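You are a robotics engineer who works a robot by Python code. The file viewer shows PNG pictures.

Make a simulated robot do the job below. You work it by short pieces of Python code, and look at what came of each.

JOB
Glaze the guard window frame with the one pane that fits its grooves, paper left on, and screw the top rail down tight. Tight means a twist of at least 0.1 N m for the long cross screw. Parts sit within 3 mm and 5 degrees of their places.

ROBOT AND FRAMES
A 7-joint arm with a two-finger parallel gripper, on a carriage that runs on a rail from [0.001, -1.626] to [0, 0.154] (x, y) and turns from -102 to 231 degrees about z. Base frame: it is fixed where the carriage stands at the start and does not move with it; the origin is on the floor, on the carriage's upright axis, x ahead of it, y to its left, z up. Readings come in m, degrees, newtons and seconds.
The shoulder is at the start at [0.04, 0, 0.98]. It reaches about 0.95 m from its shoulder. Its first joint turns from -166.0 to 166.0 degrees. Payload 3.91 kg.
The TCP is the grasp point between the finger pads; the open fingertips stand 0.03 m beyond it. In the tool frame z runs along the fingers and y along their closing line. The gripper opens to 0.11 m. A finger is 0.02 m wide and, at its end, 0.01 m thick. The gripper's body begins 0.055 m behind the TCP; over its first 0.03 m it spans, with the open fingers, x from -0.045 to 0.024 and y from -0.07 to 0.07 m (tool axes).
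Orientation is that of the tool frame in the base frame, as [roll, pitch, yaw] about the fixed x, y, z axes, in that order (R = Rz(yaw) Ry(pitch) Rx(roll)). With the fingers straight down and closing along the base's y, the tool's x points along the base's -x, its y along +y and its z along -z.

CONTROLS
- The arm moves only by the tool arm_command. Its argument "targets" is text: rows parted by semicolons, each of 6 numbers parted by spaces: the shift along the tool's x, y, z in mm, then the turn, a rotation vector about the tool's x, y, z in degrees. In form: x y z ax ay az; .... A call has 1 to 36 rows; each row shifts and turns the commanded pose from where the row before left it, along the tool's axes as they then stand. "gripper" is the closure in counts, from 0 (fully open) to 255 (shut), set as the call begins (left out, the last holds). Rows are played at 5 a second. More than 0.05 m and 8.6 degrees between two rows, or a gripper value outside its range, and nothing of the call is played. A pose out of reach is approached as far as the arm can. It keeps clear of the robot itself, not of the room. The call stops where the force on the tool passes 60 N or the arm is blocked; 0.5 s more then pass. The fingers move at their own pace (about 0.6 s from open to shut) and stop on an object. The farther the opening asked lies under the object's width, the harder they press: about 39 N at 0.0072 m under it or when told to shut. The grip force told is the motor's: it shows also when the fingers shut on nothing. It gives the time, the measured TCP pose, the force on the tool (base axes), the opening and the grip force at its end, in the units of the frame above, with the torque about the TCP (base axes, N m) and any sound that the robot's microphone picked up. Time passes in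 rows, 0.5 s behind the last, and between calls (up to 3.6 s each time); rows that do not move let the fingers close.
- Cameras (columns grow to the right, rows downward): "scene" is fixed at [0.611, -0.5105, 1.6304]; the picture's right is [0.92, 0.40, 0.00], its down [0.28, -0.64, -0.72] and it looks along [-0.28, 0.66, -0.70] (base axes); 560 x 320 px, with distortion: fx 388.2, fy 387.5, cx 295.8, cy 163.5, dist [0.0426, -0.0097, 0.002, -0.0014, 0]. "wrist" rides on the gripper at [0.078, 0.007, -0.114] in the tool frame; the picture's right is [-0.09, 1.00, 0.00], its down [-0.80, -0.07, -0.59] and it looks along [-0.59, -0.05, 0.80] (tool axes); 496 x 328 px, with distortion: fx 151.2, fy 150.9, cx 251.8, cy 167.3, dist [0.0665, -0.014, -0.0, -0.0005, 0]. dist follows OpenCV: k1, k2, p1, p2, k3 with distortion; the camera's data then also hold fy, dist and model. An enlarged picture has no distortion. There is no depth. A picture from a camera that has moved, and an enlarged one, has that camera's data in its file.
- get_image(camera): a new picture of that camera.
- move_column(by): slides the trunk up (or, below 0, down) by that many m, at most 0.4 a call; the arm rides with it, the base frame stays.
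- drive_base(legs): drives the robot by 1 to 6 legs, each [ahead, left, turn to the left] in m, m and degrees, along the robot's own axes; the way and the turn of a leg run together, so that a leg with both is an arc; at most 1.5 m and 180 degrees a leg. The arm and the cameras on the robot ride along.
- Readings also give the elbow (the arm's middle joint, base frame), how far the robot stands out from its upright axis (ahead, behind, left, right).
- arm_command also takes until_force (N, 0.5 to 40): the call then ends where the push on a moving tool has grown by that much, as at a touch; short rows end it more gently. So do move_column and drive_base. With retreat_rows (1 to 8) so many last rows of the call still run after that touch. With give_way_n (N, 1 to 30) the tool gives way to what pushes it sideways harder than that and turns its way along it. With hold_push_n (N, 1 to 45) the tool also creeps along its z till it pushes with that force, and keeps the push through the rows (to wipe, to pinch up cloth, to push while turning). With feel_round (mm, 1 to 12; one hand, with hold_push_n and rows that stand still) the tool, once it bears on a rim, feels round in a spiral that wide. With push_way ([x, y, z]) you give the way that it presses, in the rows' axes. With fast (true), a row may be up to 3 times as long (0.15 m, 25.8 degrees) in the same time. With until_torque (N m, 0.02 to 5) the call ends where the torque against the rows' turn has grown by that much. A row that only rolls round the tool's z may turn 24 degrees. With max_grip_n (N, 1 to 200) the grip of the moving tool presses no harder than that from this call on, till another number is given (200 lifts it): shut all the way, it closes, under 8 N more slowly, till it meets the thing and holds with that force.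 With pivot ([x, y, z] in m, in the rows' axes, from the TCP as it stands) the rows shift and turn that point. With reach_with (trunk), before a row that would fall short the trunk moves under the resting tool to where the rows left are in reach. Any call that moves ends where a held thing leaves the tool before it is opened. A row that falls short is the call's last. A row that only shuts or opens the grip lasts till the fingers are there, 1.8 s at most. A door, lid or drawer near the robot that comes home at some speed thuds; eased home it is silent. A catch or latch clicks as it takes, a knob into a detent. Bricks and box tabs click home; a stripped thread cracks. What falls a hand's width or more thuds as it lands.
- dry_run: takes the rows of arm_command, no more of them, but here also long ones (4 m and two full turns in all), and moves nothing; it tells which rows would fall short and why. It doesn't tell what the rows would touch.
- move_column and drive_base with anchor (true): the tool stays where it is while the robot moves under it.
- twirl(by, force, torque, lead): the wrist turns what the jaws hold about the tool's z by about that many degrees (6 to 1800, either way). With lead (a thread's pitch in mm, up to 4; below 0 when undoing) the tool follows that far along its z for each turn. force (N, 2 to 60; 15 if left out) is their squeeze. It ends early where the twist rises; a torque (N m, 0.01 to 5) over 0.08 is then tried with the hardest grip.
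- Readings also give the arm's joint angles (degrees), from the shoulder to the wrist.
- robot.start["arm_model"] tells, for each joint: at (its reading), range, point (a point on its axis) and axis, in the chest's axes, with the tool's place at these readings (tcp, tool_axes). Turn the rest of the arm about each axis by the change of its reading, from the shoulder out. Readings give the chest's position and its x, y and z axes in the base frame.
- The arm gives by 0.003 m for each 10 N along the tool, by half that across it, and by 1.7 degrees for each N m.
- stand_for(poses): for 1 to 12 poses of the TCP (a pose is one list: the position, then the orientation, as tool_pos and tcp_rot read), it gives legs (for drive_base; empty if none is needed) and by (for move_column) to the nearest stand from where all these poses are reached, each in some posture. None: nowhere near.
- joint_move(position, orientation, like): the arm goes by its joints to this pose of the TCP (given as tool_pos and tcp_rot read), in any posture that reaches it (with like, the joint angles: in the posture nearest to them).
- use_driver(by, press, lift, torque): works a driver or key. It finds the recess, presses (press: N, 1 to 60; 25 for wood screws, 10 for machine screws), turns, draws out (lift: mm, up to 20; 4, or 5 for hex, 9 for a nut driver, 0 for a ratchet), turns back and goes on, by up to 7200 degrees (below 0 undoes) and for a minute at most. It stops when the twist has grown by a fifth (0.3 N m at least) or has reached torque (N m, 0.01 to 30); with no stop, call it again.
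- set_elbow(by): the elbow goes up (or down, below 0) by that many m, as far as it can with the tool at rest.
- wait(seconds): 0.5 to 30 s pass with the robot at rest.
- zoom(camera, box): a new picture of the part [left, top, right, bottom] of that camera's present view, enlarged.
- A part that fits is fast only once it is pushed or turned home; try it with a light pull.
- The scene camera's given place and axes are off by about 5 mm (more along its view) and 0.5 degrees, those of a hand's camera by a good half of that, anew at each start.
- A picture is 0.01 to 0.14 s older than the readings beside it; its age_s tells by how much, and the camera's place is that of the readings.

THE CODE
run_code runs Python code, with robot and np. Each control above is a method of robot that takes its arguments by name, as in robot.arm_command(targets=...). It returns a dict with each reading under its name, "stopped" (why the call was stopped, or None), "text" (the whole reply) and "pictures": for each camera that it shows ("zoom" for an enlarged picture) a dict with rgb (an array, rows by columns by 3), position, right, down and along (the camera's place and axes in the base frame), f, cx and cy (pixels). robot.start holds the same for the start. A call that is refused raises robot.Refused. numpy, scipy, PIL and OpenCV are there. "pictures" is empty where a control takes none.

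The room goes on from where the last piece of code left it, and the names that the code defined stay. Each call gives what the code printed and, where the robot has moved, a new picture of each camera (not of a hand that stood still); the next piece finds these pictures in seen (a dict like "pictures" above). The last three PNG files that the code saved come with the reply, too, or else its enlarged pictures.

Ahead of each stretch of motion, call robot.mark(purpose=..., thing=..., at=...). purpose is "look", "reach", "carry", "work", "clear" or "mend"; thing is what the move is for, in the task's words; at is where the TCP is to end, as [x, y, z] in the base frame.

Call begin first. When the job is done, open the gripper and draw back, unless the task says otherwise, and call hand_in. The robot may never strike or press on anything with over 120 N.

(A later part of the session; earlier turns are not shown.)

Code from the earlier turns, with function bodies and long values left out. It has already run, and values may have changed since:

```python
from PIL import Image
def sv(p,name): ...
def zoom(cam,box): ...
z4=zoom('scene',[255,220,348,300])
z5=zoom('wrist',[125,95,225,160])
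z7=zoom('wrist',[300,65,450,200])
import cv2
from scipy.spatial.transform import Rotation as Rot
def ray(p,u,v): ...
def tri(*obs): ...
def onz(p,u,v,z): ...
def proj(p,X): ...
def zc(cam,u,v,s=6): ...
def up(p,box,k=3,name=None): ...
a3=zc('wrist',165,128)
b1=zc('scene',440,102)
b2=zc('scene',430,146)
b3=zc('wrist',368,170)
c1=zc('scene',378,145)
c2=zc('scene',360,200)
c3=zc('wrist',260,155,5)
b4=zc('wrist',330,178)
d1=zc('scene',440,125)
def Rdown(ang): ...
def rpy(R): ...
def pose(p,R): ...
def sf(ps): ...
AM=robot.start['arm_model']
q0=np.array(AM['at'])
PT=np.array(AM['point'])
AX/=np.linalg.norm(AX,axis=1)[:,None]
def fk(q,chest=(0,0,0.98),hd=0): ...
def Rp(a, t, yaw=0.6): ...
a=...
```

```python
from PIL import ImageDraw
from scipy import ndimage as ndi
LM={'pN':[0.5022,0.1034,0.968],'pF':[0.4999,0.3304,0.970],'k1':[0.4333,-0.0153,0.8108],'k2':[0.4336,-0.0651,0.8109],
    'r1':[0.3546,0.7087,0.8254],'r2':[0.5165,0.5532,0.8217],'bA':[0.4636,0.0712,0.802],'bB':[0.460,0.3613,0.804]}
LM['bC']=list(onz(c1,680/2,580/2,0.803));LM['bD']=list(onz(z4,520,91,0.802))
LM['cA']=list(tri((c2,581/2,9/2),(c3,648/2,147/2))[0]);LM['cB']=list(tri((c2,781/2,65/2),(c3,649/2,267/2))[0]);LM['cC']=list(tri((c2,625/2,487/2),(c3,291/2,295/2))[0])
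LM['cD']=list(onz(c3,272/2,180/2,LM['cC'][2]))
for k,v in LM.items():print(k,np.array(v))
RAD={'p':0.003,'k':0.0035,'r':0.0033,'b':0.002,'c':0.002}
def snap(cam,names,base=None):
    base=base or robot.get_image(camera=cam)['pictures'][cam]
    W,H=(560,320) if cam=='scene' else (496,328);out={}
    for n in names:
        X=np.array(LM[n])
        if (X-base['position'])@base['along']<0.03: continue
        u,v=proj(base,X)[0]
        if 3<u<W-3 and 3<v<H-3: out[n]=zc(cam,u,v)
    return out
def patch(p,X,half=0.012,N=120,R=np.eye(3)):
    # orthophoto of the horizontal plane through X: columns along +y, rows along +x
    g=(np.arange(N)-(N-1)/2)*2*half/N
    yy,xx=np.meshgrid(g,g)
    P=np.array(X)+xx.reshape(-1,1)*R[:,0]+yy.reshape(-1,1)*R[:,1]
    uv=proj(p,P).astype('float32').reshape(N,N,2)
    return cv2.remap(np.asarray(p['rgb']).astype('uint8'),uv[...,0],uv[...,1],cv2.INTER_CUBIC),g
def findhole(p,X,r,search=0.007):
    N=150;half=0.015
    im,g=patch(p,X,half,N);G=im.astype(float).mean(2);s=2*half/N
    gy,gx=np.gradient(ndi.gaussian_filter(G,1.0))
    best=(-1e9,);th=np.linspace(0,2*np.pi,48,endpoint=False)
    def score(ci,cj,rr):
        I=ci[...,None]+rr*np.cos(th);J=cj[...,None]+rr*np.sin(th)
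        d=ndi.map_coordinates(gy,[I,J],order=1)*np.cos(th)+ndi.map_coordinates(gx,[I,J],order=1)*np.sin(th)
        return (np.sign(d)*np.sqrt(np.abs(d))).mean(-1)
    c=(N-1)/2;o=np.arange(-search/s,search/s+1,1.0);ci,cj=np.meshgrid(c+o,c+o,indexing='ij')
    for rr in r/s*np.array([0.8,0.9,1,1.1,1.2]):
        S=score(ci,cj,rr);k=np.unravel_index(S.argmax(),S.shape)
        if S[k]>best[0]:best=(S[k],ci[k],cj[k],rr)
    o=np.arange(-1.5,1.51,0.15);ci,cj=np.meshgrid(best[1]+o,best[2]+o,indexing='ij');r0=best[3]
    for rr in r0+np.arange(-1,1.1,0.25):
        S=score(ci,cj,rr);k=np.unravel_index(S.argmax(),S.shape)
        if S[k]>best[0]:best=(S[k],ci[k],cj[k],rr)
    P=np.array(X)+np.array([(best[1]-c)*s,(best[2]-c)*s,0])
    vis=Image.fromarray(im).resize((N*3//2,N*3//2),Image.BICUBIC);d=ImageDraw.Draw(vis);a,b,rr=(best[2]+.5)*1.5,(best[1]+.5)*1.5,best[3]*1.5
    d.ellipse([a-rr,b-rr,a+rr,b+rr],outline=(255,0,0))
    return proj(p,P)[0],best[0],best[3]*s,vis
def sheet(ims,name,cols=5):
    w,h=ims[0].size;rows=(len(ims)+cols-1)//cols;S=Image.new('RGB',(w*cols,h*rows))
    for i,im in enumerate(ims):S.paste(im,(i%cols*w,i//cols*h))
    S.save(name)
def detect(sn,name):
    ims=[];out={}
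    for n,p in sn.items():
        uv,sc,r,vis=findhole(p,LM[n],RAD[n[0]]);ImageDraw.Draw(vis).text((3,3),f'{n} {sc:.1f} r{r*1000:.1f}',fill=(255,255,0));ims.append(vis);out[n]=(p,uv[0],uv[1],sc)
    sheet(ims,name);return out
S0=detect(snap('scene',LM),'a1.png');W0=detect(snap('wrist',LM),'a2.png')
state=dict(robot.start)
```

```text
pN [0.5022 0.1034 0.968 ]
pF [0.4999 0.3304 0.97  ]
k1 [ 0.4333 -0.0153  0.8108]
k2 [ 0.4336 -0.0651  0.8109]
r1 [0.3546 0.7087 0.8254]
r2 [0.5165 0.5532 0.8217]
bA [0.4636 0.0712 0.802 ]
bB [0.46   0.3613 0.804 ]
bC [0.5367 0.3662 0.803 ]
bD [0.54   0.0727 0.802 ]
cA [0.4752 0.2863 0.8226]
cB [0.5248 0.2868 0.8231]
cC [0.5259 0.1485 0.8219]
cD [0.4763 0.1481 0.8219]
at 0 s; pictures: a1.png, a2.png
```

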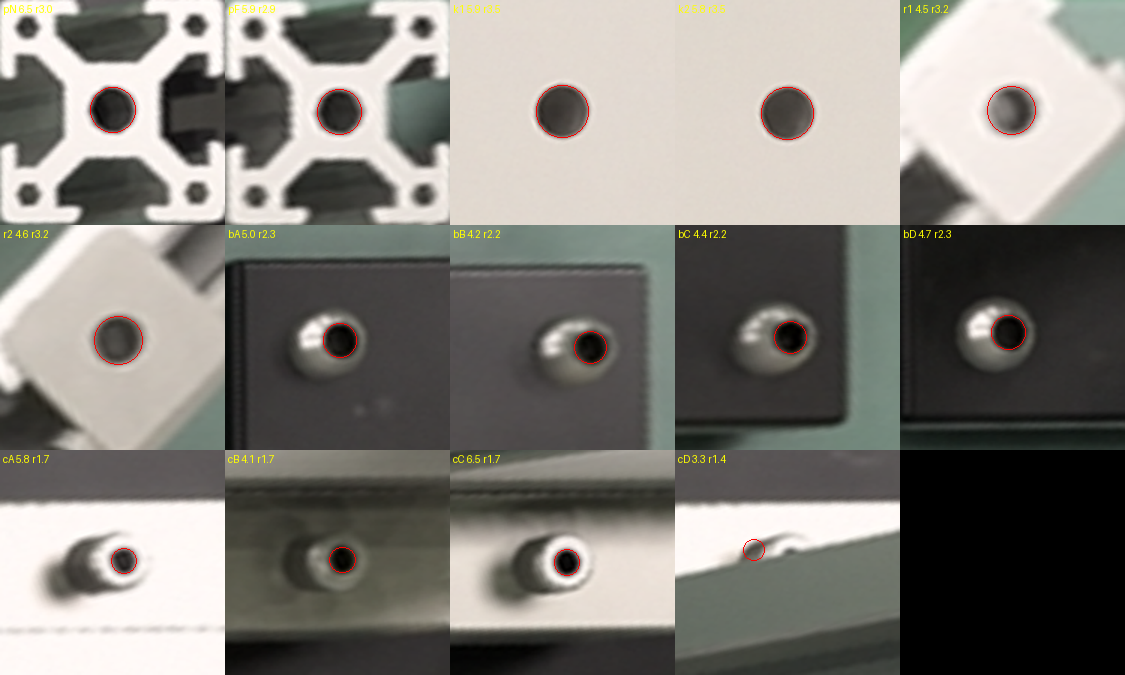

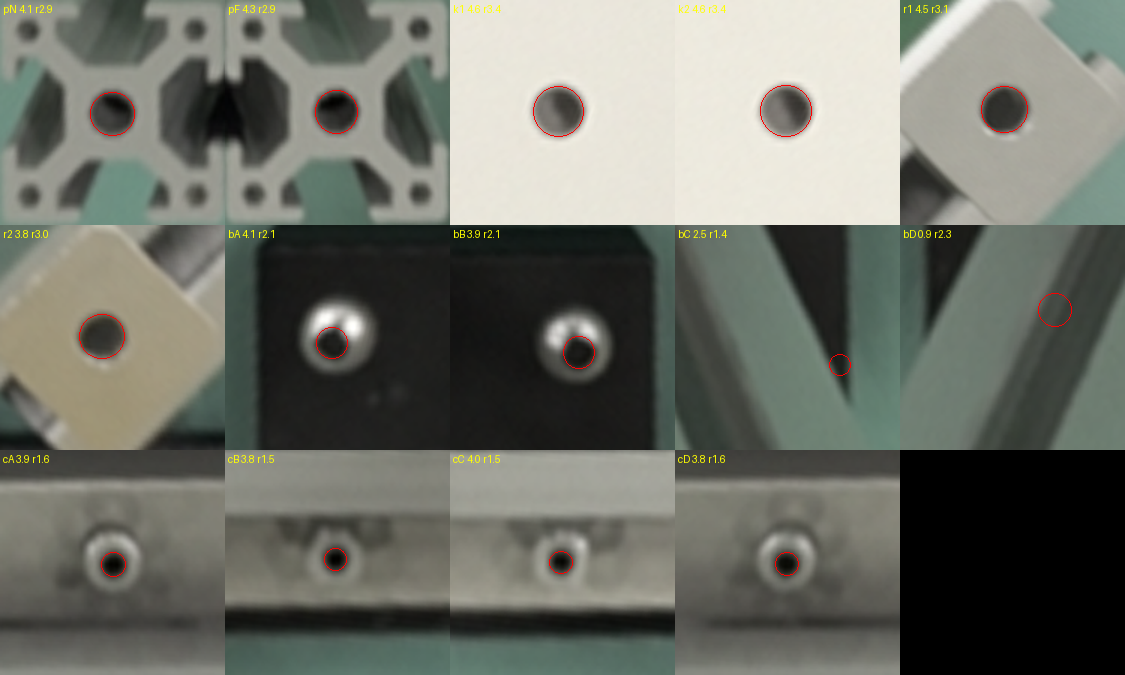

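```python
OBS=[]
def addobs(D,cam,skip=(),tag=''):
    for n,(p,u,v,sc) in D.items():
        if n not in skip: OBS.append(dict(n=n,cam=cam,p={k:x for k,x in p.items() if k!='rgb'},u=u,v=v,tag=tag))
addobs(S0,'scene',('cD',),'s');addobs(W0,'wrist',('bC','bD'),'w0')
def show(r):
    global state
    state=r
    print({k:r.get(k) for k in ('time','stopped','tool_pos','tcp_rot','ft_force','ft_torque','width','grasp_force','joint angles')})
robot.mark(purpose='reach',thing='the pane that fits (middle of the rack)',at=[0.311,0.374,1.311])
r=robot.drive_base(legs=[[0,0.1565,0]]);print(r['text'])
W1=detect(snap('wrist',LM),'a1.png')
r=robot.move_column(by=0.1);print(r['text']);state=r
W2=detect(snap('wrist',LM),'a2.png')
```

```text
time: 1.6
tool_pos: [0.3122, 0.3735, 1.2104]
tcp_rot: [180.0, 0.1, 179.8]
ft_force: [0.2, -0.2, -0.4]
ft_torque: [-0.01, 0.03, 0.03]
width: 0.1102
grasp_force: 0.0
joint angles: [-30.4, -7.4, 7.1, 94.7, 0.9, 92.6, 37.5]
elbow: [0.0269, 0.1553, 1.3597]
trunk travel left (down, up): [-0.425, 0.165]
robot x, y, heading: [-0.0001, 0.1587, -0.2]
stands out: [0.366, 0.209, 0.287, 1.993]
chest position: [0.0, 0.1572, 0.9796]
chest axes: [[1.0, -0.0019, 0.0], [0.0019, 1.0, -0.0001], [0.0, 0.0001, 1.0]]
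time: 3.3
tool_pos: [0.3113, 0.3745, 1.3113]
tcp_rot: [180.0, 0.1, 179.8]
ft_force: [-0.2, -0.9, 0.0]
ft_torque: [0.02, -0.03, -0.02]
width: 0.1102
grasp_force: 0.0
joint angles: [-30.4, -7.4, 7.2, 94.8, 0.9, 92.5, 37.5]
elbow: [0.0267, 0.1576, 1.464]
trunk travel left (down, up): [-0.525, 0.065]
robot x, y, heading: [-0.0012, 0.1588, -0.1]
stands out: [0.366, 0.209, 0.287, 1.994]
chest position: [0.0003, 0.1569, 1.0804]
chest axes: [[1.0, -0.0019, 0.0], [0.0019, 1.0, 0.0], [0.0, 0.0, 1.0]]
at 3 s; pictures: scene, wrist, a1.png, a2.png
```

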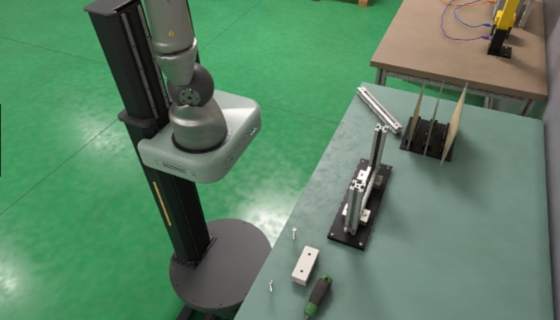

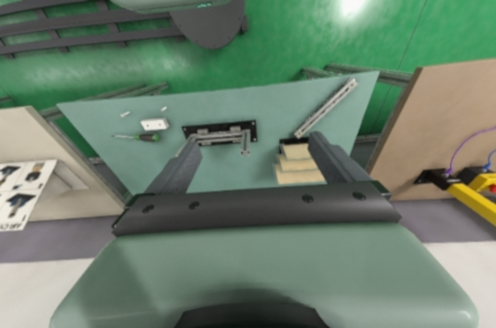

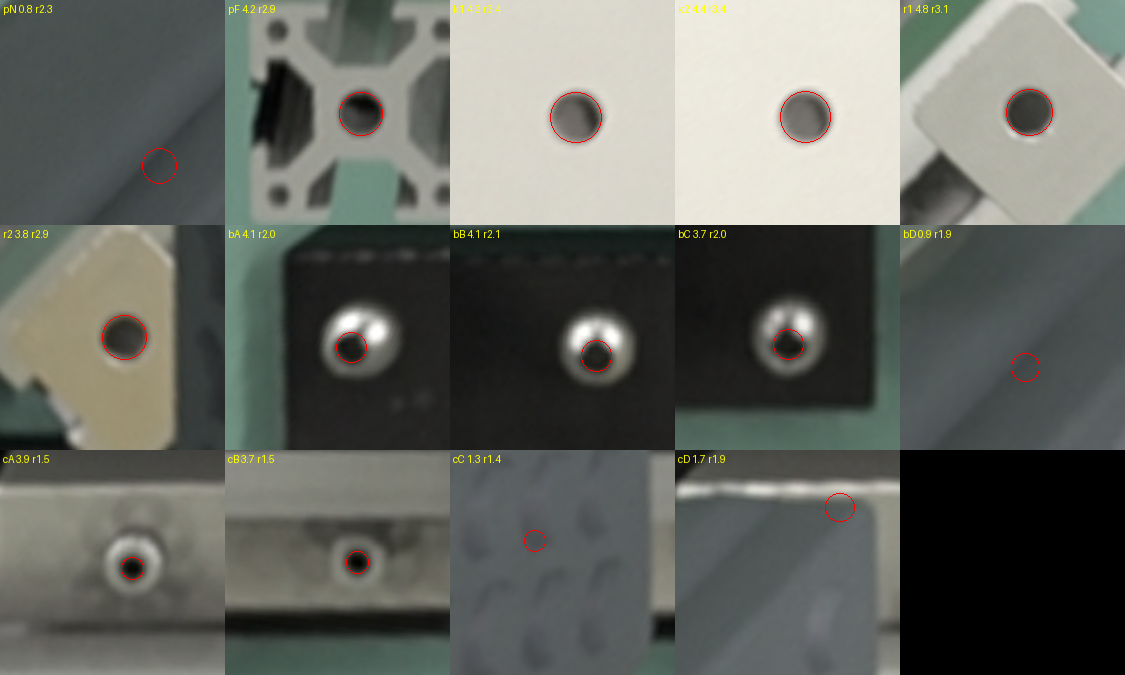

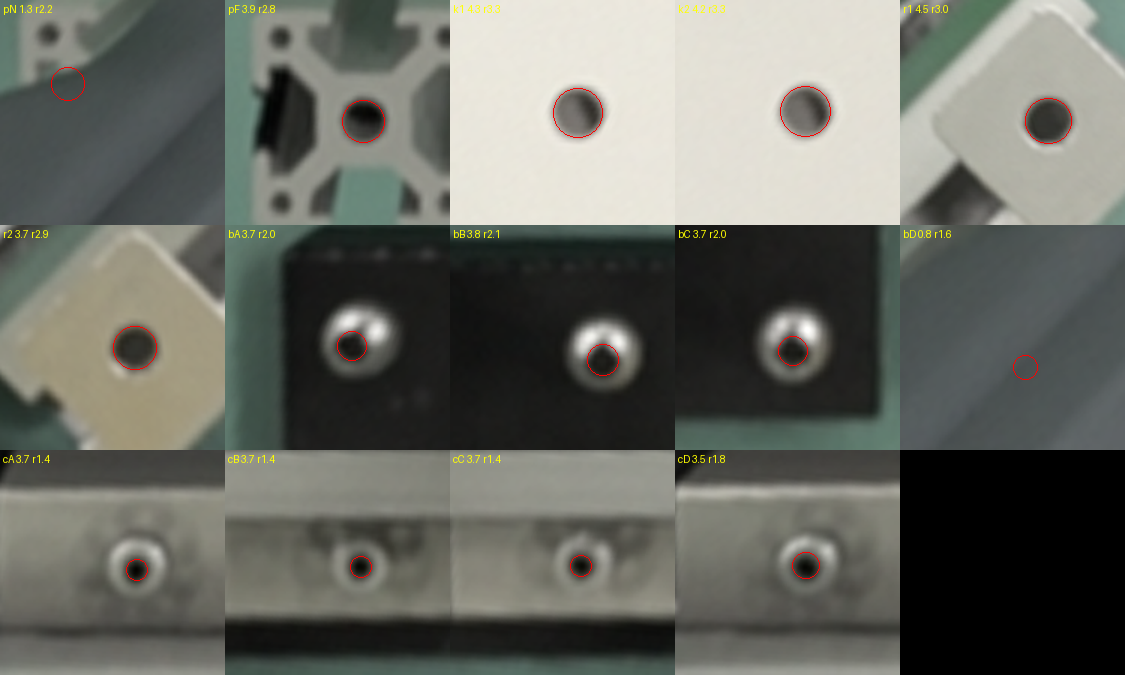

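```python
addobs(W1,'wrist',('pN','bD','cC','cD'),'w1');addobs(W2,'wrist',('pN','bD'),'w2')
from scipy.optimize import least_squares
CAL={'wrist':np.zeros(6),'scene':np.zeros(6)}
def corr(p,c,d=None):
    B=np.stack([p['right'],p['down'],p['along']],1);U,_,Vt=np.linalg.svd(B);B=U@Vt
    q=dict(p);q['position']=np.array(p['position'])+B@c[:3];B2=B@Rot.from_rotvec(c[3:6]).as_matrix()
    if d is not None:
        q['position']=q['position']+d[:3];B2=Rot.from_rotvec(d[3:]).as_matrix()@B2
    q['right'],q['down'],q['along']=B2.T;return q
def C(p):
    cam='scene' if np.linalg.norm(np.array(p['position'])-[0.611,-0.5105,1.6304])<1e-3 else 'wrist'
    return corr(p,CAL[cam])
DP={}
def bundle(sp=0.0003,sr=0.05,verbose=True):
    names=sorted({o['n'] for o in OBS});tags=sorted({o['tag'] for o in OBS if o['cam']=='wrist'})
    x0=np.r_[CAL['wrist'],CAL['scene'],np.array([LM[n] for n in names]).ravel(),np.zeros(6*len(tags))]
    def un(x):return x[:6],x[6:12],dict(zip(names,x[12:12+3*len(names)].reshape(-1,3))),dict(zip(tags,x[12+3*len(names):].reshape(-1,6)))
    def res(x):
        w,s,P,D=un(x);out=[]
        for o in OBS:
            q=corr(o['p'],w,D[o['tag']]) if o['cam']=='wrist' else corr(o['p'],s)
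            out+=list((proj(q,P[o['n']])[0]-[o['u'],o['v']])/0.35)
        out+=list(w[:3]/0.003)+list(w[3:]/np.radians(0.3))+list(s[:3]/0.006)+list(s[3:]/np.radians(0.5))
        for t in tags: out+=list(D[t][:3]/sp)+list(D[t][3:]/np.radians(sr))
        for grp in (('pN','pF'),('k1','k2'),('r1','r2'),('bA','bB','bC','bD'),('cA','cB','cC','cD')):
            g=[n for n in grp if n in P]
            for n in g[1:]: out.append((P[n][2]-P[g[0]][2])/0.0001)
        return np.array(out)
    S=least_squares(res,x0,x_scale=0.001,loss='soft_l1',f_scale=2);w,s,P,D=un(S.x)
    CAL['wrist']=w;CAL['scene']=s;DP.update(D)
    cov=np.linalg.inv(S.jac.T@S.jac);sd=np.sqrt(np.diag(cov))
    for n in names:LM[n]=P[n]
    if verbose:
        r=res(S.x)[:2*len(OBS)]*0.35
        print('rms px',r.std(),'max',np.abs(r).max(),OBS[np.abs(r).argmax()//2]['n'],OBS[np.abs(r).argmax()//2]['tag'])
        print('wrist',w[:3]*1000,np.degrees(w[3:]),'sd',sd[:3]*1000,np.degrees(sd[3:6]));print('scene',s[:3]*1000,np.degrees(s[3:]))
        for i,n in enumerate(names):
            if n[0] in 'pkrs':print(n,P[n],sd[12+3*i:15+3*i]*1000)
        for t in tags:print(t,D[t][:3]*1000,np.degrees(D[t][3:]))
        print('post dist',np.linalg.norm(P['pN']-P['pF']),'rail',np.linalg.norm(P['r1']-P['r2']),'blk',np.linalg.norm(P['k1']-P['k2']))
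bundle()
e1=zc('wrist',300,165)
up(e1,(0,0,496,324),2,'a1.png')
```

```text
rms px 0.08638254952544652 max 0.21260441527886087 cB s
wrist [ 1.1022 -1.2866  0.7329] [-0.3422 -0.1972  0.0474] sd [2.8327 2.8729 2.7546] [0.1275 0.1034 0.1425]
scene [ 0.1356 -0.2123 -9.4582] [-0.3481  0.1962  0.3074]
k1 [ 0.4378 -0.0196  0.8047] [3.0597 2.9711 3.2469]
k2 [ 0.438  -0.0697  0.8047] [3.0849 3.0122 3.2473]
pF [0.5072 0.3319 0.963 ] [3.0016 2.8959 3.0557]
pN [0.5079 0.1011 0.963 ] [2.9544 2.897  3.0564]
r1 [0.3615 0.7192 0.811 ] [3.4395 3.2425 3.2895]
r2 [0.5258 0.5576 0.811 ] [3.3056 3.052  3.2892]
w0 [ 0.0975  0.1337 -0.1499] [ 0.0085 -0.0201 -0.0121]
w1 [-0.0135  0.0696  0.0925] [ 0.0252 -0.0124 -0.0481]
w2 [-0.0891 -0.1978  0.0408] [-0.0398  0.0249  0.0597]
post dist 0.23082920530093073 rail 0.23049757084115996 blk 0.05016393567330772
at 3 s; pictures: a1.png
```

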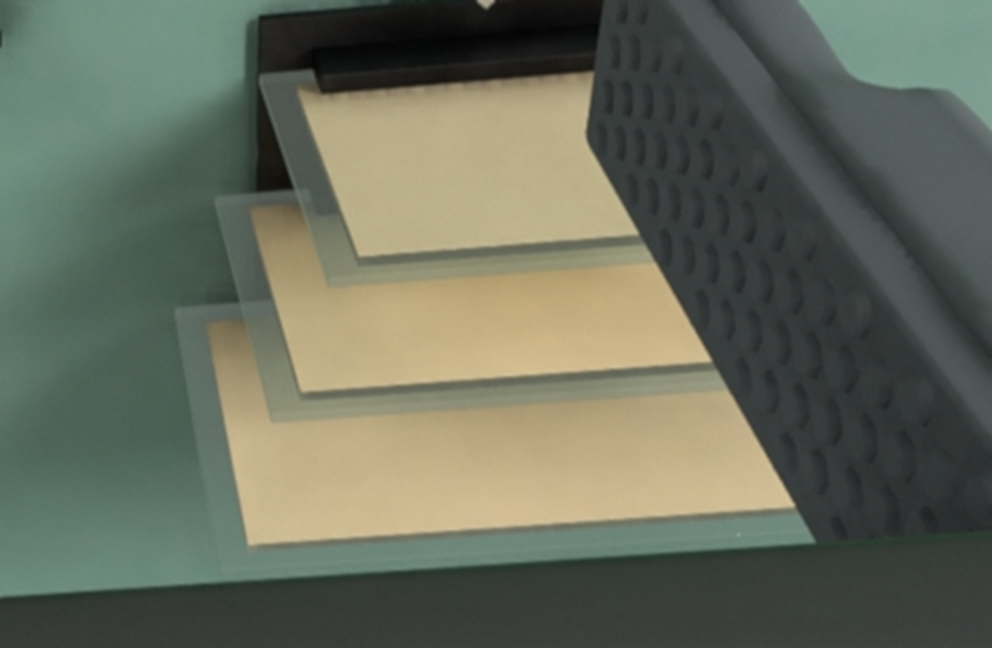

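```python
def T(*obs): return tri(*[(C(p),u/2,v/2) for p,u,v in obs])
print('p1 far top',T((b1,387,49),(b3,895,338)));print('p2 far top',T((b1,603,59),(b3,867,486)))
print('p1 near top',T((d1,266,143),(e1,329,286)));print('p1 near bot',T((b2,294,357),(e1,259,76)))
print('p2 near bot',T((b2,488,452),(e1,215,200)));print('p3 near bot',T((b2,691,551),(e1,175,311)))
print('p2 near top',onz(C(e1),272/2,421/2,0.943),'p3 far top',onz(C(b1),884/2,83/2,0.943))
print('rack',T((b2,201,336),(e1,258,23)))
for u,v in ((484,291),(510,296),(548,306),(577,311)): print(onz(C(b2),u/2,v/2,0.812))
print('rib1',T((b2,281,237),(e1,317,80)))
print('screwA',T((z4,503,76),(z5,677,206)),T((z4,504,154),(z5,714,170)))
```

```text
p1 far top (array([0.5729, 0.6587, 0.9407]), array([0.4044, 0.4044]))
p2 far top (array([0.6281, 0.6764, 0.9407]), array([0.3665, 0.3665]))
p1 near top (array([0.5746, 0.478 , 0.9413]), array([1.0986, 1.0986]))
p1 near bot (array([0.5822, 0.4782, 0.7864]), array([0.1624, 0.1624]))
p2 near bot (array([0.6376, 0.4605, 0.7871]), array([0.2646, 0.2646]))
p3 near bot (array([0.6928, 0.4432, 0.7871]), array([0.2395, 0.2395]))
p2 near top [0.6295 0.461  0.943 ] p3 far top [0.6997 0.6892 0.943 ]
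rack (array([0.5577, 0.4769, 0.787 ]), array([0.7203, 0.7203]))
[0.6248 0.4943 0.812 ]
[0.6316 0.495  0.812 ]
[0.6416 0.4949 0.812 ]
[0.6491 0.4959 0.812 ]
rib1 (array([0.5708, 0.4958, 0.8122]), array([0.7769, 0.7769]))
screwA (array([0.3797, 0.0224, 0.8213]), array([0.4485, 0.4485])) (array([0.3805, 0.0221, 0.7792]), array([0.0298, 0.0298]))
at 3 s; pictures: none, as the robot has not moved
```

```python
from scipy.spatial.transform import Slerp
from scipy.interpolate import CubicSpline
def cur(): return np.array(state['tool_pos'],float),Rot.from_euler('xyz',state['tcp_rot'],degrees=True).as_matrix()
def plan(wps,start=None,vmax=0.042,wmax=7.5,blend=0.03,ramp=2.5,nmin=1):
    p0,R0=start or cur();P=[p0]+[np.array(w[0],float) for w in wps];Rs=[R0]+[w[1] for w in wps]
    L=[max(np.linalg.norm(P[i+1]-P[i])/vmax,np.degrees(Rot.from_matrix(Rs[i].T@Rs[i+1]).magnitude())/wmax,1e-6) for i in range(len(wps))]
    s=np.r_[0,np.cumsum(L)];sl=Slerp(s,Rot.from_matrix(np.array(Rs)));P=np.array(P)
    def at(t):
        w=min(blend/vmax,t,s[-1]-t);tt=np.clip(t+np.linspace(-w,w,21),0,s[-1])
        return np.array([np.interp(tt,s,P[:,k]).mean() for k in range(3)]),sl(tt).mean().as_matrix()
    n=max(nmin,int(np.ceil(s[-1]+min(ramp,s[-1]*1.5))))
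    tm=(np.arange(n)+0.5);v=np.minimum(1,np.minimum(tm,n-tm)/max(ramp,1e-3));ts=np.cumsum(v)/v.sum()*s[-1]
    return [(p0,R0)]+[at(min(t,s[-1])) for t in ts]
def rows(path):
    out=[]
    for (p,R),(q,S) in zip(path[:-1],path[1:]):
        out.append(np.r_[R.T@(q-p)*1000,np.degrees(Rot.from_matrix(R.T@S).as_rotvec())])
    return out
def txt(rs): return '; '.join(' '.join(f'{x:.3f}' for x in r) for r in rs)
def cnt(w): return int(round(255*(1-w/0.11)))
def go(wps,grip=None,pk={},pad=0,**kw):
    rs=rows(plan(wps,**pk))+[np.zeros(6)]*pad
    if grip is not None: kw['gripper']=grip
    r=robot.arm_command(targets=txt(rs),**kw);show(r)
    p,R=cur();print('rows',len(rs),'err mm',(p-np.array(wps[-1][0]))*1000,'deg',np.degrees(Rot.from_matrix(R@wps[-1][1].T).as_rotvec()));return r
def dry(wps,**pk):
    rs=rows(plan(wps,**pk));print(len(rs),robot.dry_run(targets=txt(rs))['text'])
RP=Rp(90.3,12,0.3)
G=np.array([0.6362,0.5665,0.931])
pre=G-RP[:,2]*0.11
dry([(pre,RP),(G,RP),(G+[0,0,0.05],RP),([0.62,0.46,1.14],RP),([0.508,0.216,1.14],RP)])
```

```text
30 every row is in reach
at 3 s; pictures: scene, wrist
```

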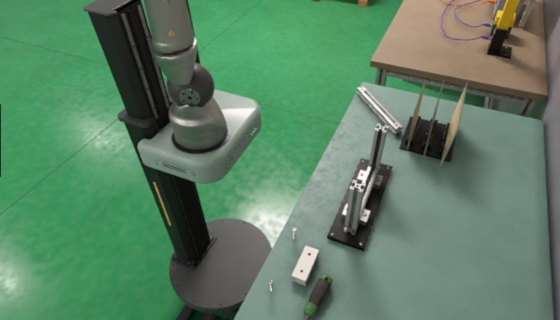

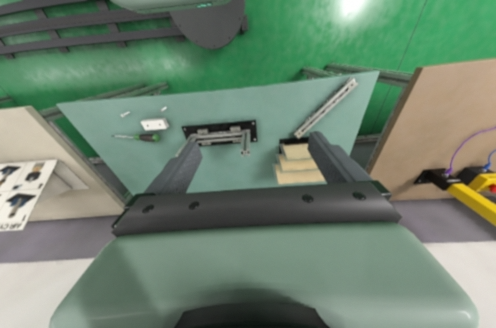

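```python
robot.mark(purpose='reach',thing='the pane that fits (middle of the rack)',at=[float(v) for v in G])
pre=G-RP[:,2]*0.085
r=go([(pre-RP[:,2]*0.05,RP),(pre,RP)],grip=cnt(0.038))
W3=detect(snap('wrist',LM),'a1.png')
```

```text
{'time': 7.0, 'stopped': None, 'tool_pos': [0.6349, 0.5495, 1.0117], 'tcp_rot': [-179.8, -11.9, 90.2], 'ft_force': [0.2, 0.3, 0.1], 'ft_torque': [0.02, -0.01, 0.01], 'width': 0.038, 'grasp_force': 0.2, 'joint angles': [-31.8, 55.1, -3.2, 49.5, 13.9, 70.2, 115.6]}
rows 16 err mm [-1.3925  0.6723 -2.4425] deg [-0.1009  0.1952 -0.0586]
at 7 s; pictures: scene, wrist, a1.png
```

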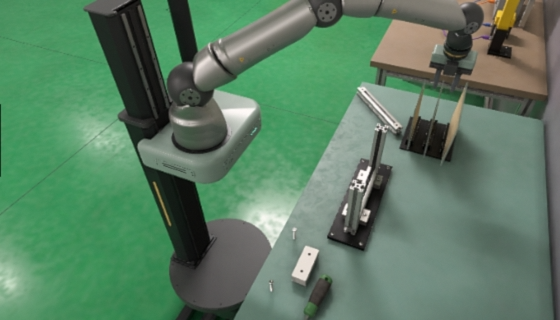

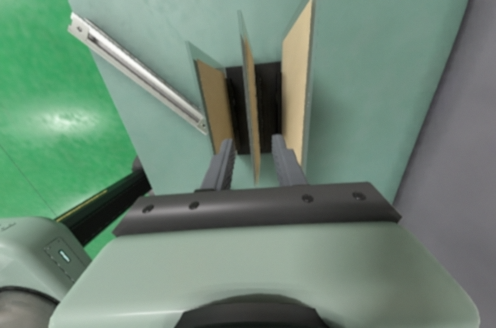

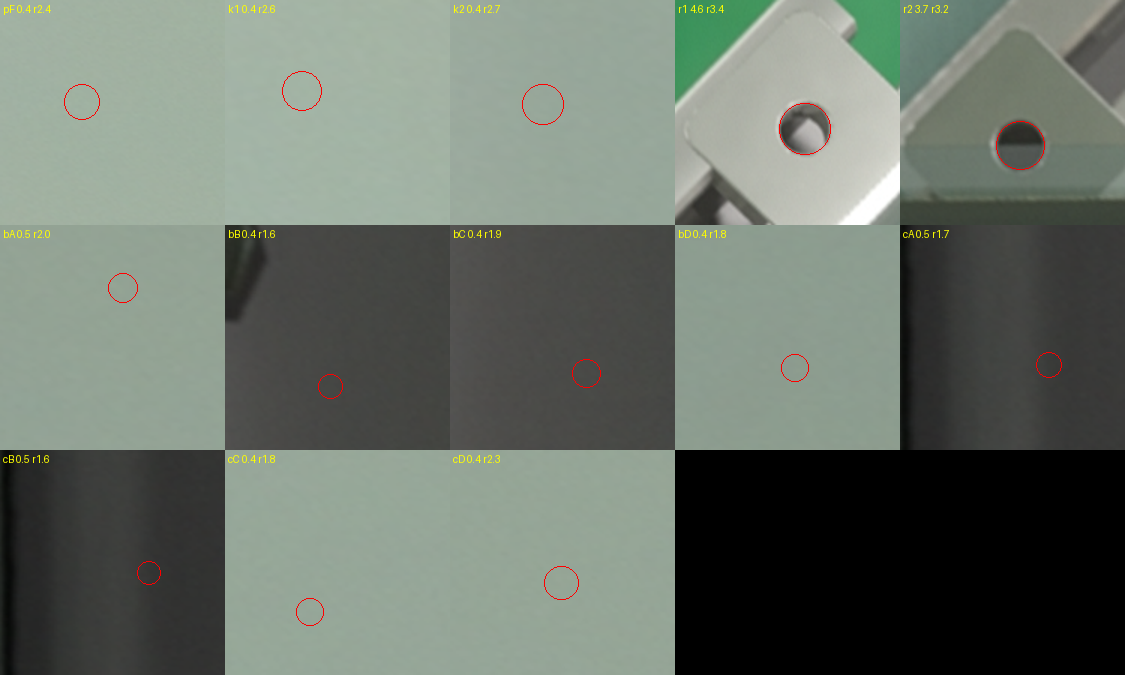

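```python
addobs({k:W3[k] for k in ('r1','r2')},'wrist',(),'w3')
def detect(sn,name,minsc=2.8):
    ims=[];out={}
    for n,p in sn.items():
        uv,sc,r,vis=findhole(C(p),LM[n],RAD[n[0]],0.005)
        if sc<minsc: continue
        ImageDraw.Draw(vis).text((3,3),f'{n} {sc:.1f} r{r*1000:.1f}',fill=(255,0,255));ims.append(vis);out[n]=(p,uv[0],uv[1],sc)
    if ims:sheet(ims,name)
    return out
bundle()
f1=zc('wrist',254,160);f2=zc('wrist',245,45,4);f3=zc('scene',452,85)
up(f1,(0,0,496,324),2,'a1.png');up(f2,(0,0,496,324),2,'a2.png');up(f3,(0,0,560,318),2,'a3.png')
```

```text
rms px 0.09146448522146608 max 0.27265414373709973 cB s
wrist [-1.0102  1.5991  2.6055] [-0.4187 -0.186   0.1225] sd [1.1238 1.8089 2.6354] [0.0896 0.0954 0.1367]
scene [ 1.0192  1.1373 -9.195 ] [-0.3227  0.2912  0.3234]
k1 [ 0.4408 -0.0207  0.8067] [1.1384 0.8981 3.1788]
k2 [ 0.4409 -0.0707  0.8067] [1.2523 0.9584 3.1798]
pF [0.5103 0.3295 0.9646] [0.614  0.6002 3.0711]
pN [0.5107 0.0993 0.9646] [0.8676 0.6745 3.0731]
r1 [0.3656 0.716  0.8132] [1.3302 1.3215 3.1393]
r2 [0.5293 0.5546 0.8132] [0.902  0.8387 3.1389]
w0 [ 0.0959  0.264  -0.1204] [ 0.0183 -0.0149 -0.0151]
w1 [-0.0014  0.0196  0.2467] [ 0.0154 -0.0202 -0.0603]
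w2 [-0.0868 -0.2857  0.0081] [-0.0507  0.0308  0.0463]
w3 [-0.0157  0.0096 -0.1321] [-0.0039 -0.0131  0.0169]
post dist 0.23020957209261783 rail 0.229917084238027 blk 0.04999645194596344
at 7 s; pictures: a1.png, a2.png, a3.png
```

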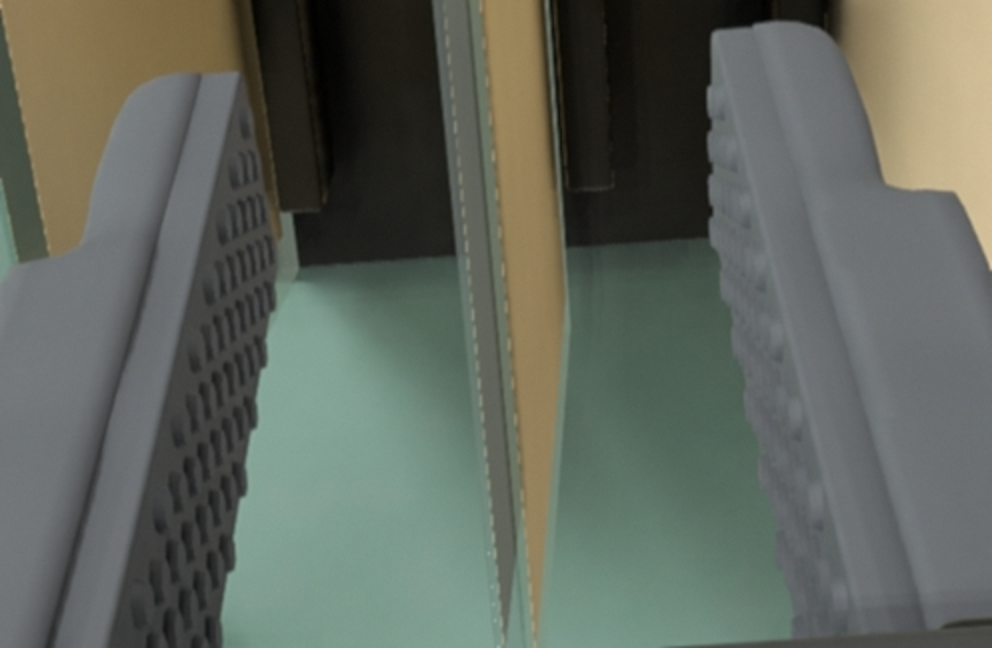

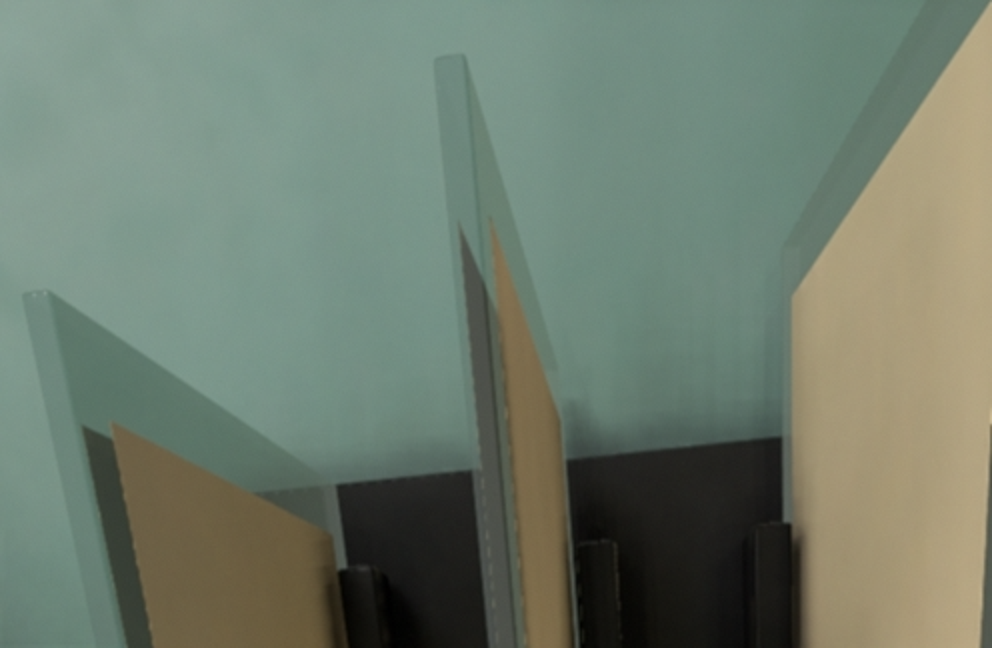

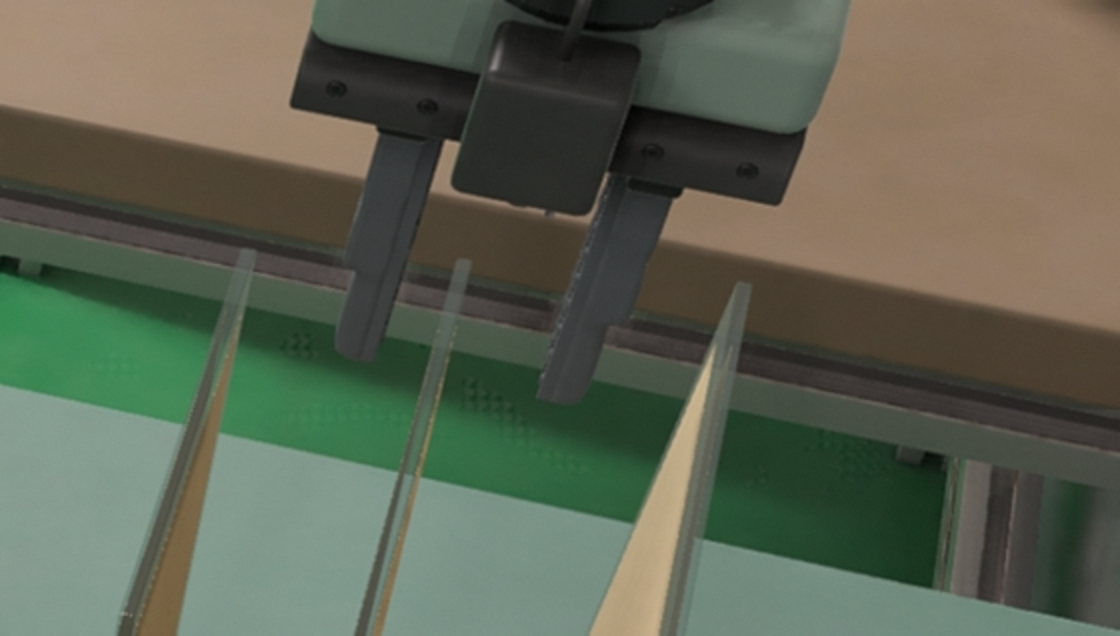

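```python
def intool(p,u,v,axis,val,pose=None):
    P,R=pose or cur();o,d=ray(C(p),u,v);o=R.T@(o-P);d=R.T@d;return o+d*(val-o[axis])/d[axis]
print(intool(f1,239/2,71/2,2,0.03),intool(f1,712/2,31/2,2,0.03))
st0=(np.array(robot.start['tool_pos']),Rot.from_euler('xyz',robot.start['tcp_rot'],degrees=True).as_matrix())
print(intool(a3,852/2,481/2,2,0.03,st0),intool(z7,105,157,2,0.03,st0))
print('p2 far top',T((b1,603,59),(b3,867,486),(f2,449,56)))
print('p2 near bot',T((b2,488,452),(e1,215,200)))
print('p2 near top',onz(C(e1),272/2,421/2,0.9425))
print('rib+ near',T((b2,577,311),(f1,612,188)),onz(C(f1),566/2,191/2,0.814))
print('rib+ far',T((b1,536,535),(f2,617,540)),onz(C(f2),580/2,543/2,0.814))
print('thick',onz(C(f2),434/2,57/2,0.9425),onz(C(f2),464/2,55/2,0.9425))
```

```text
[ 0.0083 -0.0201  0.03  ] [0.0084 0.021  0.03  ]
[ 0.0078 -0.0591  0.03  ] [0.0086 0.0562 0.03  ]
p2 far top (array([0.6312, 0.6724, 0.943 ]), array([0.3655, 0.5061, 0.1709]))
p2 near bot (array([0.6407, 0.4579, 0.7893]), array([0.4375, 0.4375]))
p2 near top [0.6346 0.4588 0.9425]
rib+ near (array([0.6518, 0.4947, 0.8128]), array([0.2834, 0.2834])) [0.6429 0.4952 0.814 ]
rib+ far (array([0.6517, 0.6345, 0.8121]), array([0.257, 0.257])) [0.6436 0.6345 0.814 ]
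thick [0.6294 0.6725 0.9425] [0.6329 0.6723 0.9425]
at 7 s; pictures: none, as the robot has not moved
```

```python
RP=Rp(90.05,12,0.05)
G=np.array([0.6398,0.5635,0.932])
robot.mark(purpose='reach',thing='the pane that fits (middle of the rack)',at=[float(v) for v in G])
r=go([(G,RP)],pk=dict(vmax=0.025))
g1=zc('scene',447,103)
up(g1,(0,0,560,318),2,'a1.png')
W4=detect(snap('wrist',['r1','r2']),'a2.png')
```

```text
{'time': 8.7, 'stopped': None, 'tool_pos': [0.6406, 0.5626, 0.9335], 'tcp_rot': [179.9, -12.1, 90.4], 'ft_force': [-0.1, 0.5, 0.0], 'ft_torque': [0.0, 0.0, -0.02], 'width': 0.038, 'grasp_force': 0.1, 'joint angles': [-32.4, 61.4, -2.9, 49.9, 14.4, 63.1, 114.7]}
rows 6 err mm [ 0.8 -0.9  1.5] deg [ 0.1004 -0.0974  0.3291]
at 9 s; pictures: scene, wrist, a1.png, a2.png
```

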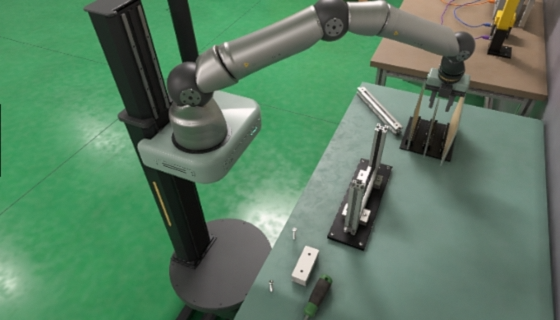

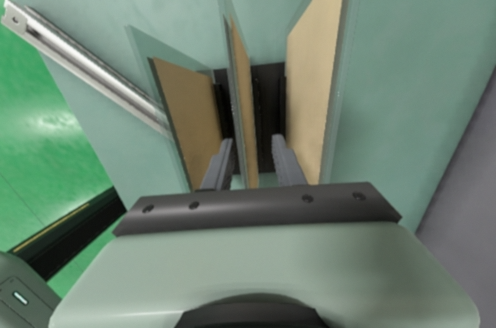

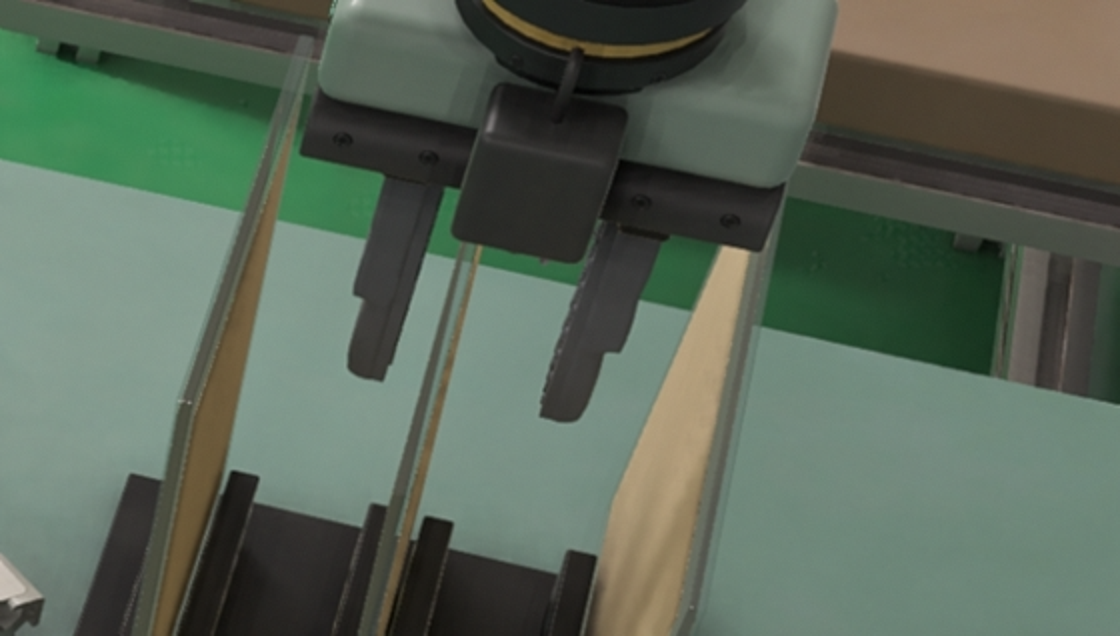

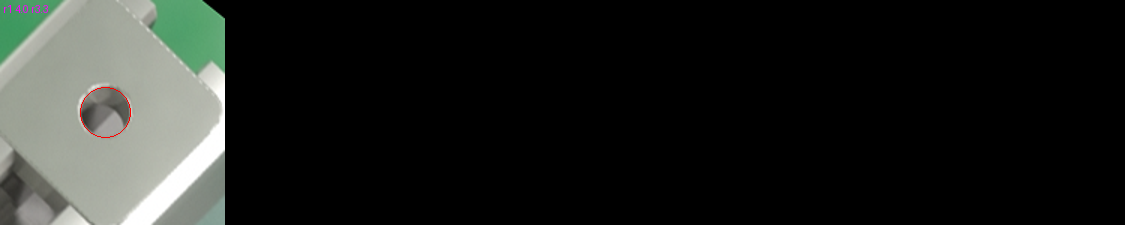

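```python
CMDp=G+np.array([1.3925,-0.6723,2.4425])/1000
CMDR=Rot.from_rotvec(np.radians([0.1009,-0.1952,0.0586])).as_matrix()@RP
def hold(n=3,grip=None,**kw):
    if grip is not None: kw['gripper']=grip
    r=robot.arm_command(targets=txt([np.zeros(6)]*n),**kw);show(r);p,R=cur()
    print('meas-cmd',(p-CMDp)*1000,np.degrees(Rot.from_matrix(R@CMDR.T).as_rotvec()));return r
r=hold(3,255)
g2=zc('scene',440,120);g3=zc('wrist',250,60,3)
up(g2,(0,0,560,318),2,'a1.png');up(g3,(0,0,496,324),2,'a2.png')
```

```text
{'time': 9.6, 'stopped': None, 'tool_pos': [0.6404, 0.5626, 0.9336], 'tcp_rot': [-180.0, -12.1, 90.3], 'ft_force': [-0.5, -0.2, -0.2], 'ft_torque': [0.01, 0.01, 0.02], 'width': 0.0034, 'grasp_force': 38.6, 'joint angles': [-32.4, 61.4, -2.9, 49.8, 14.5, 63.2, 114.7]}
meas-cmd [-0.7925 -0.2277 -0.8425] [-0.0013  0.1953  0.1916]
at 10 s; pictures: scene, wrist, a1.png, a2.png
```

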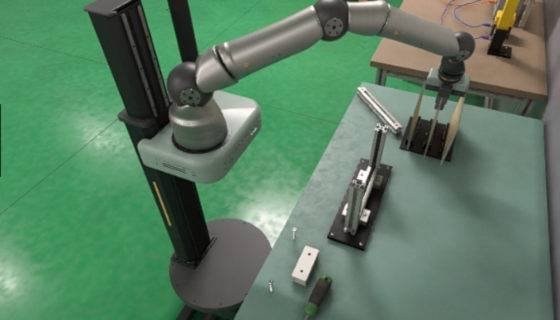

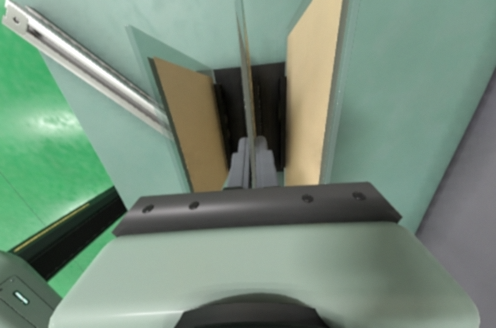

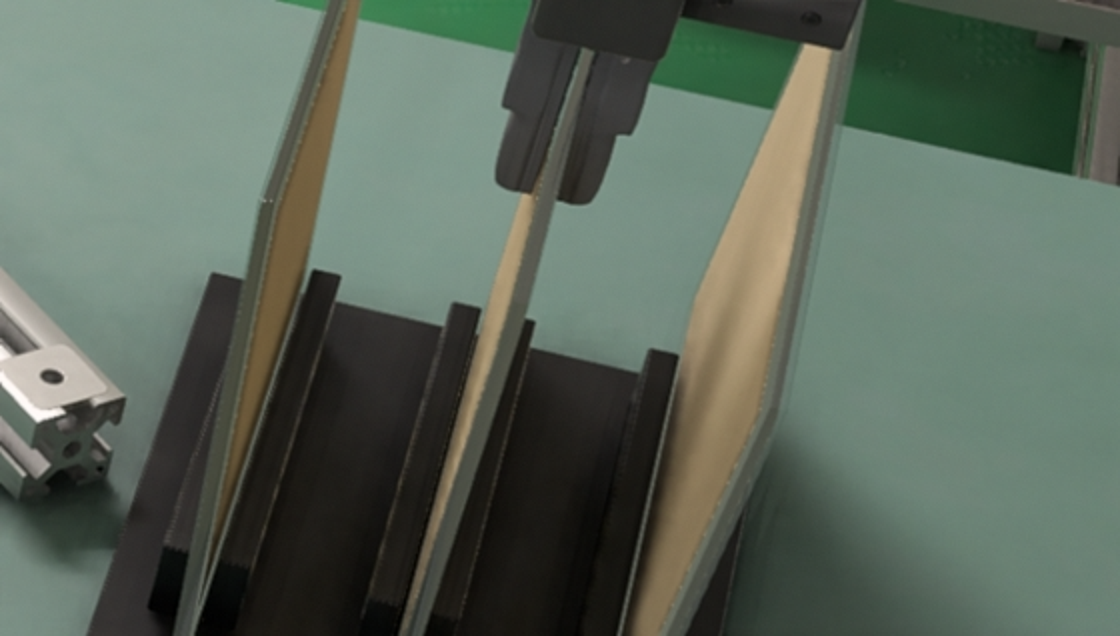

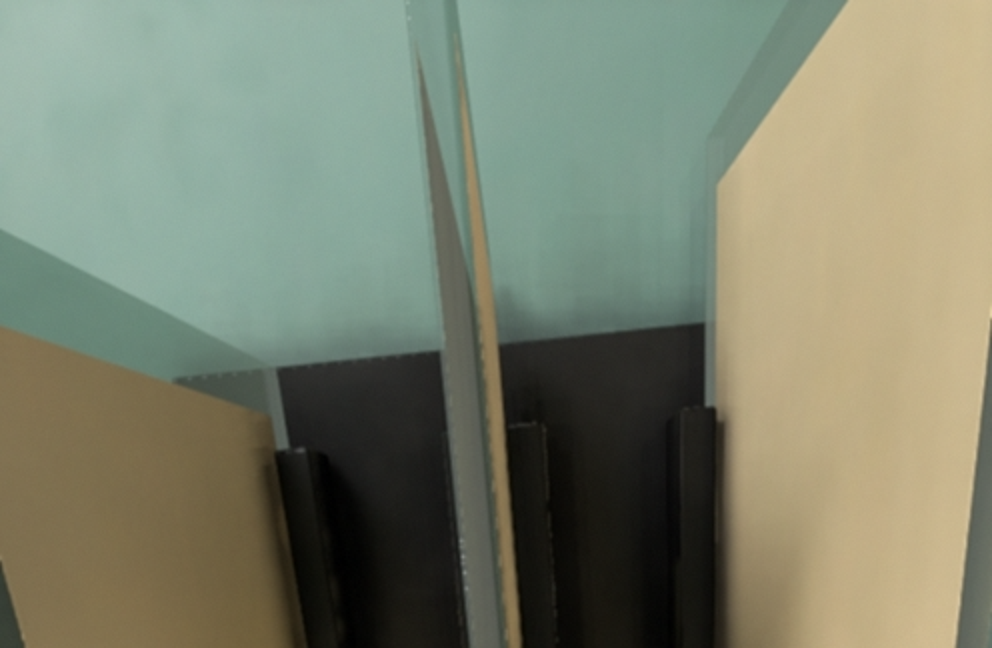

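```python
PG=cur()
def go(wps,grip=None,pk={},pad=0,**kw):
    global CMDp,CMDR
    path=plan(wps,start=(CMDp,CMDR),**pk);rs=rows(path)+[np.zeros(6)]*pad
    if grip is not None: kw['gripper']=grip
    r=robot.arm_command(targets=txt(rs),**kw);show(r)
    p,R=cur()
    if r['stopped']: print(r['text']);CMDp,CMDR=p,R
    else: CMDp,CMDR=path[-1]
    print('rows',len(rs),'err mm',(p-np.array(wps[-1][0]))*1000,'deg',np.degrees(Rot.from_matrix(R@wps[-1][1].T).as_rotvec()));return r
H=np.array([0.5105,0.2116,1.124])
robot.mark(purpose='carry',thing='the pane, into the frame grooves',at=[0.5105,0.2116,0.965])
r=go([(CMDp+[0,0,0.07],CMDR),([0.640,0.51,1.145],RP),([0.5105,0.2116,1.145],RP),(H,RP)],pk=dict(vmax=0.038,ramp=3,blend=0.03),pad=1)
W5=detect(snap('wrist',LM),'a1.png')
```

```text
{'time': 13.6, 'stopped': None, 'tool_pos': [0.5108, 0.2111, 1.1227], 'tcp_rot': [179.9, -12.1, 90.4], 'ft_force': [-0.4, -0.7, -2.1], 'ft_torque': [0.02, 0.02, 0.0], 'width': 0.0034, 'grasp_force': 38.7, 'joint angles': [-9.2, 14.2, -9.3, 100.7, 15.7, 66.0, 83.1]}
rows 19 err mm [ 0.3 -0.5 -1.3] deg [ 0.1004 -0.0974  0.3291]
at 14 s; pictures: scene, wrist, a1.png
```

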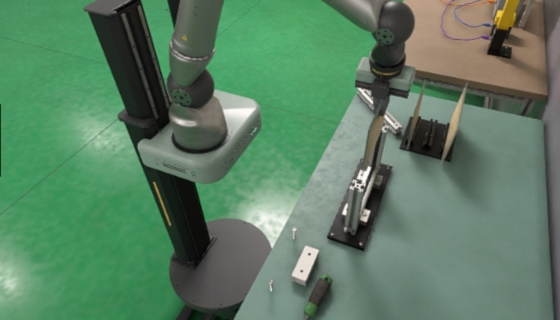

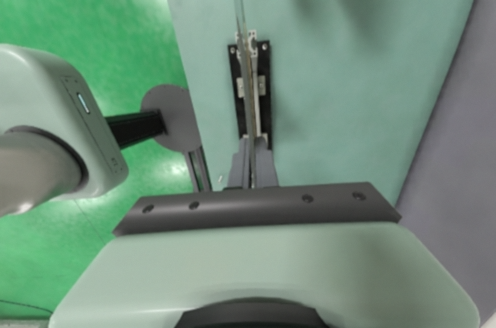

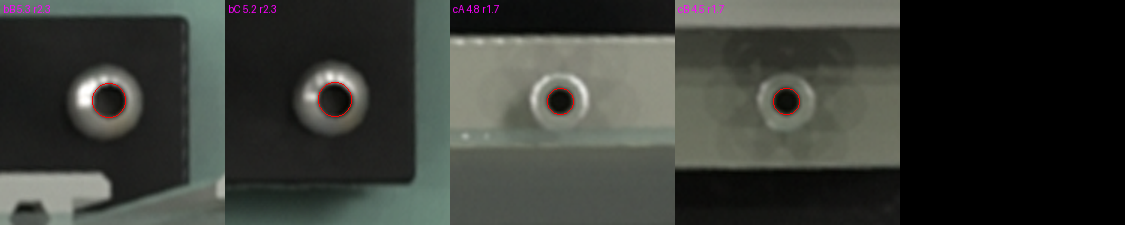

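```python
addobs(W5,'wrist',(),'w5');bundle()
def look(cam,X,s=6):
    base=robot.get_image(camera=cam)['pictures'][cam];u,v=proj(C(base),X)[0];return zc(cam,u,v,s)
def crop(p,X,half=70,k=5,marks=()):
    u,v=proj(C(p),X)[0];u=int(round(u));v=int(round(v));box=(u-half,v-half,u+half,v+half)
    im=up(p,box,k);d=ImageDraw.Draw(im)
    for M in marks:
        a,b=(proj(C(p),M)[0]-box[:2]+0.5)*k;d.ellipse([a-2,b-2,a+2,b+2],fill=(255,0,0))
    return im,box
h1=look('scene',LM['pN']+[0,0.01,0.01]);h2=look('scene',LM['pF']+[0,0,0.01]);h3=look('wrist',LM['pF'])
up(h1,(140,0,420,318),3,'a1.png');up(h2,(140,0,420,318),3,'a2.png');up(h3,(110,0,390,324),3,'a3.png')
```

```text
rms px 0.10136736592546895 max 0.37018801570854976 cB s
wrist [-0.4557  1.3501  2.3912] [-0.3835 -0.2255  0.2542] sd [0.76   1.6863 2.568 ] [0.0778 0.0724 0.0813]
scene [-0.8783  1.3246 -8.5752] [-0.2922  0.3739  0.4356]
k1 [ 0.4396 -0.0203  0.8061] [0.6693 0.6051 3.0494]
k2 [ 0.4396 -0.0704  0.8061] [0.7266 0.6577 3.05  ]
pF [0.51   0.3298 0.9642] [0.5212 0.5    2.9789]
pN [0.5099 0.0995 0.9642] [0.5739 0.5039 2.9801]
r1 [0.366  0.7173 0.8126] [0.9168 0.8793 3.0145]
r2 [0.5295 0.5552 0.8126] [0.6937 0.6673 3.0128]
w0 [ 0.0423  0.249  -0.216 ] [ 0.005   0.0012 -0.0059]
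w1 [0.0263 0.0447 0.263 ] [ 0.0092 -0.0257 -0.0493]
w2 [-0.0617 -0.3035  0.0758] [-0.0574  0.0202  0.0543]
w3 [-0.109   0.0021 -0.1848] [-0.0131 -0.0102  0.0101]
w5 [0.0975 0.0087 0.0541] [ 0.0085 -0.0224 -0.0238]
post dist 0.2303170588854367 rail 0.2302630510648045 blk 0.050006090229881256
at 14 s; pictures: a1.png, a2.png, a3.png
```

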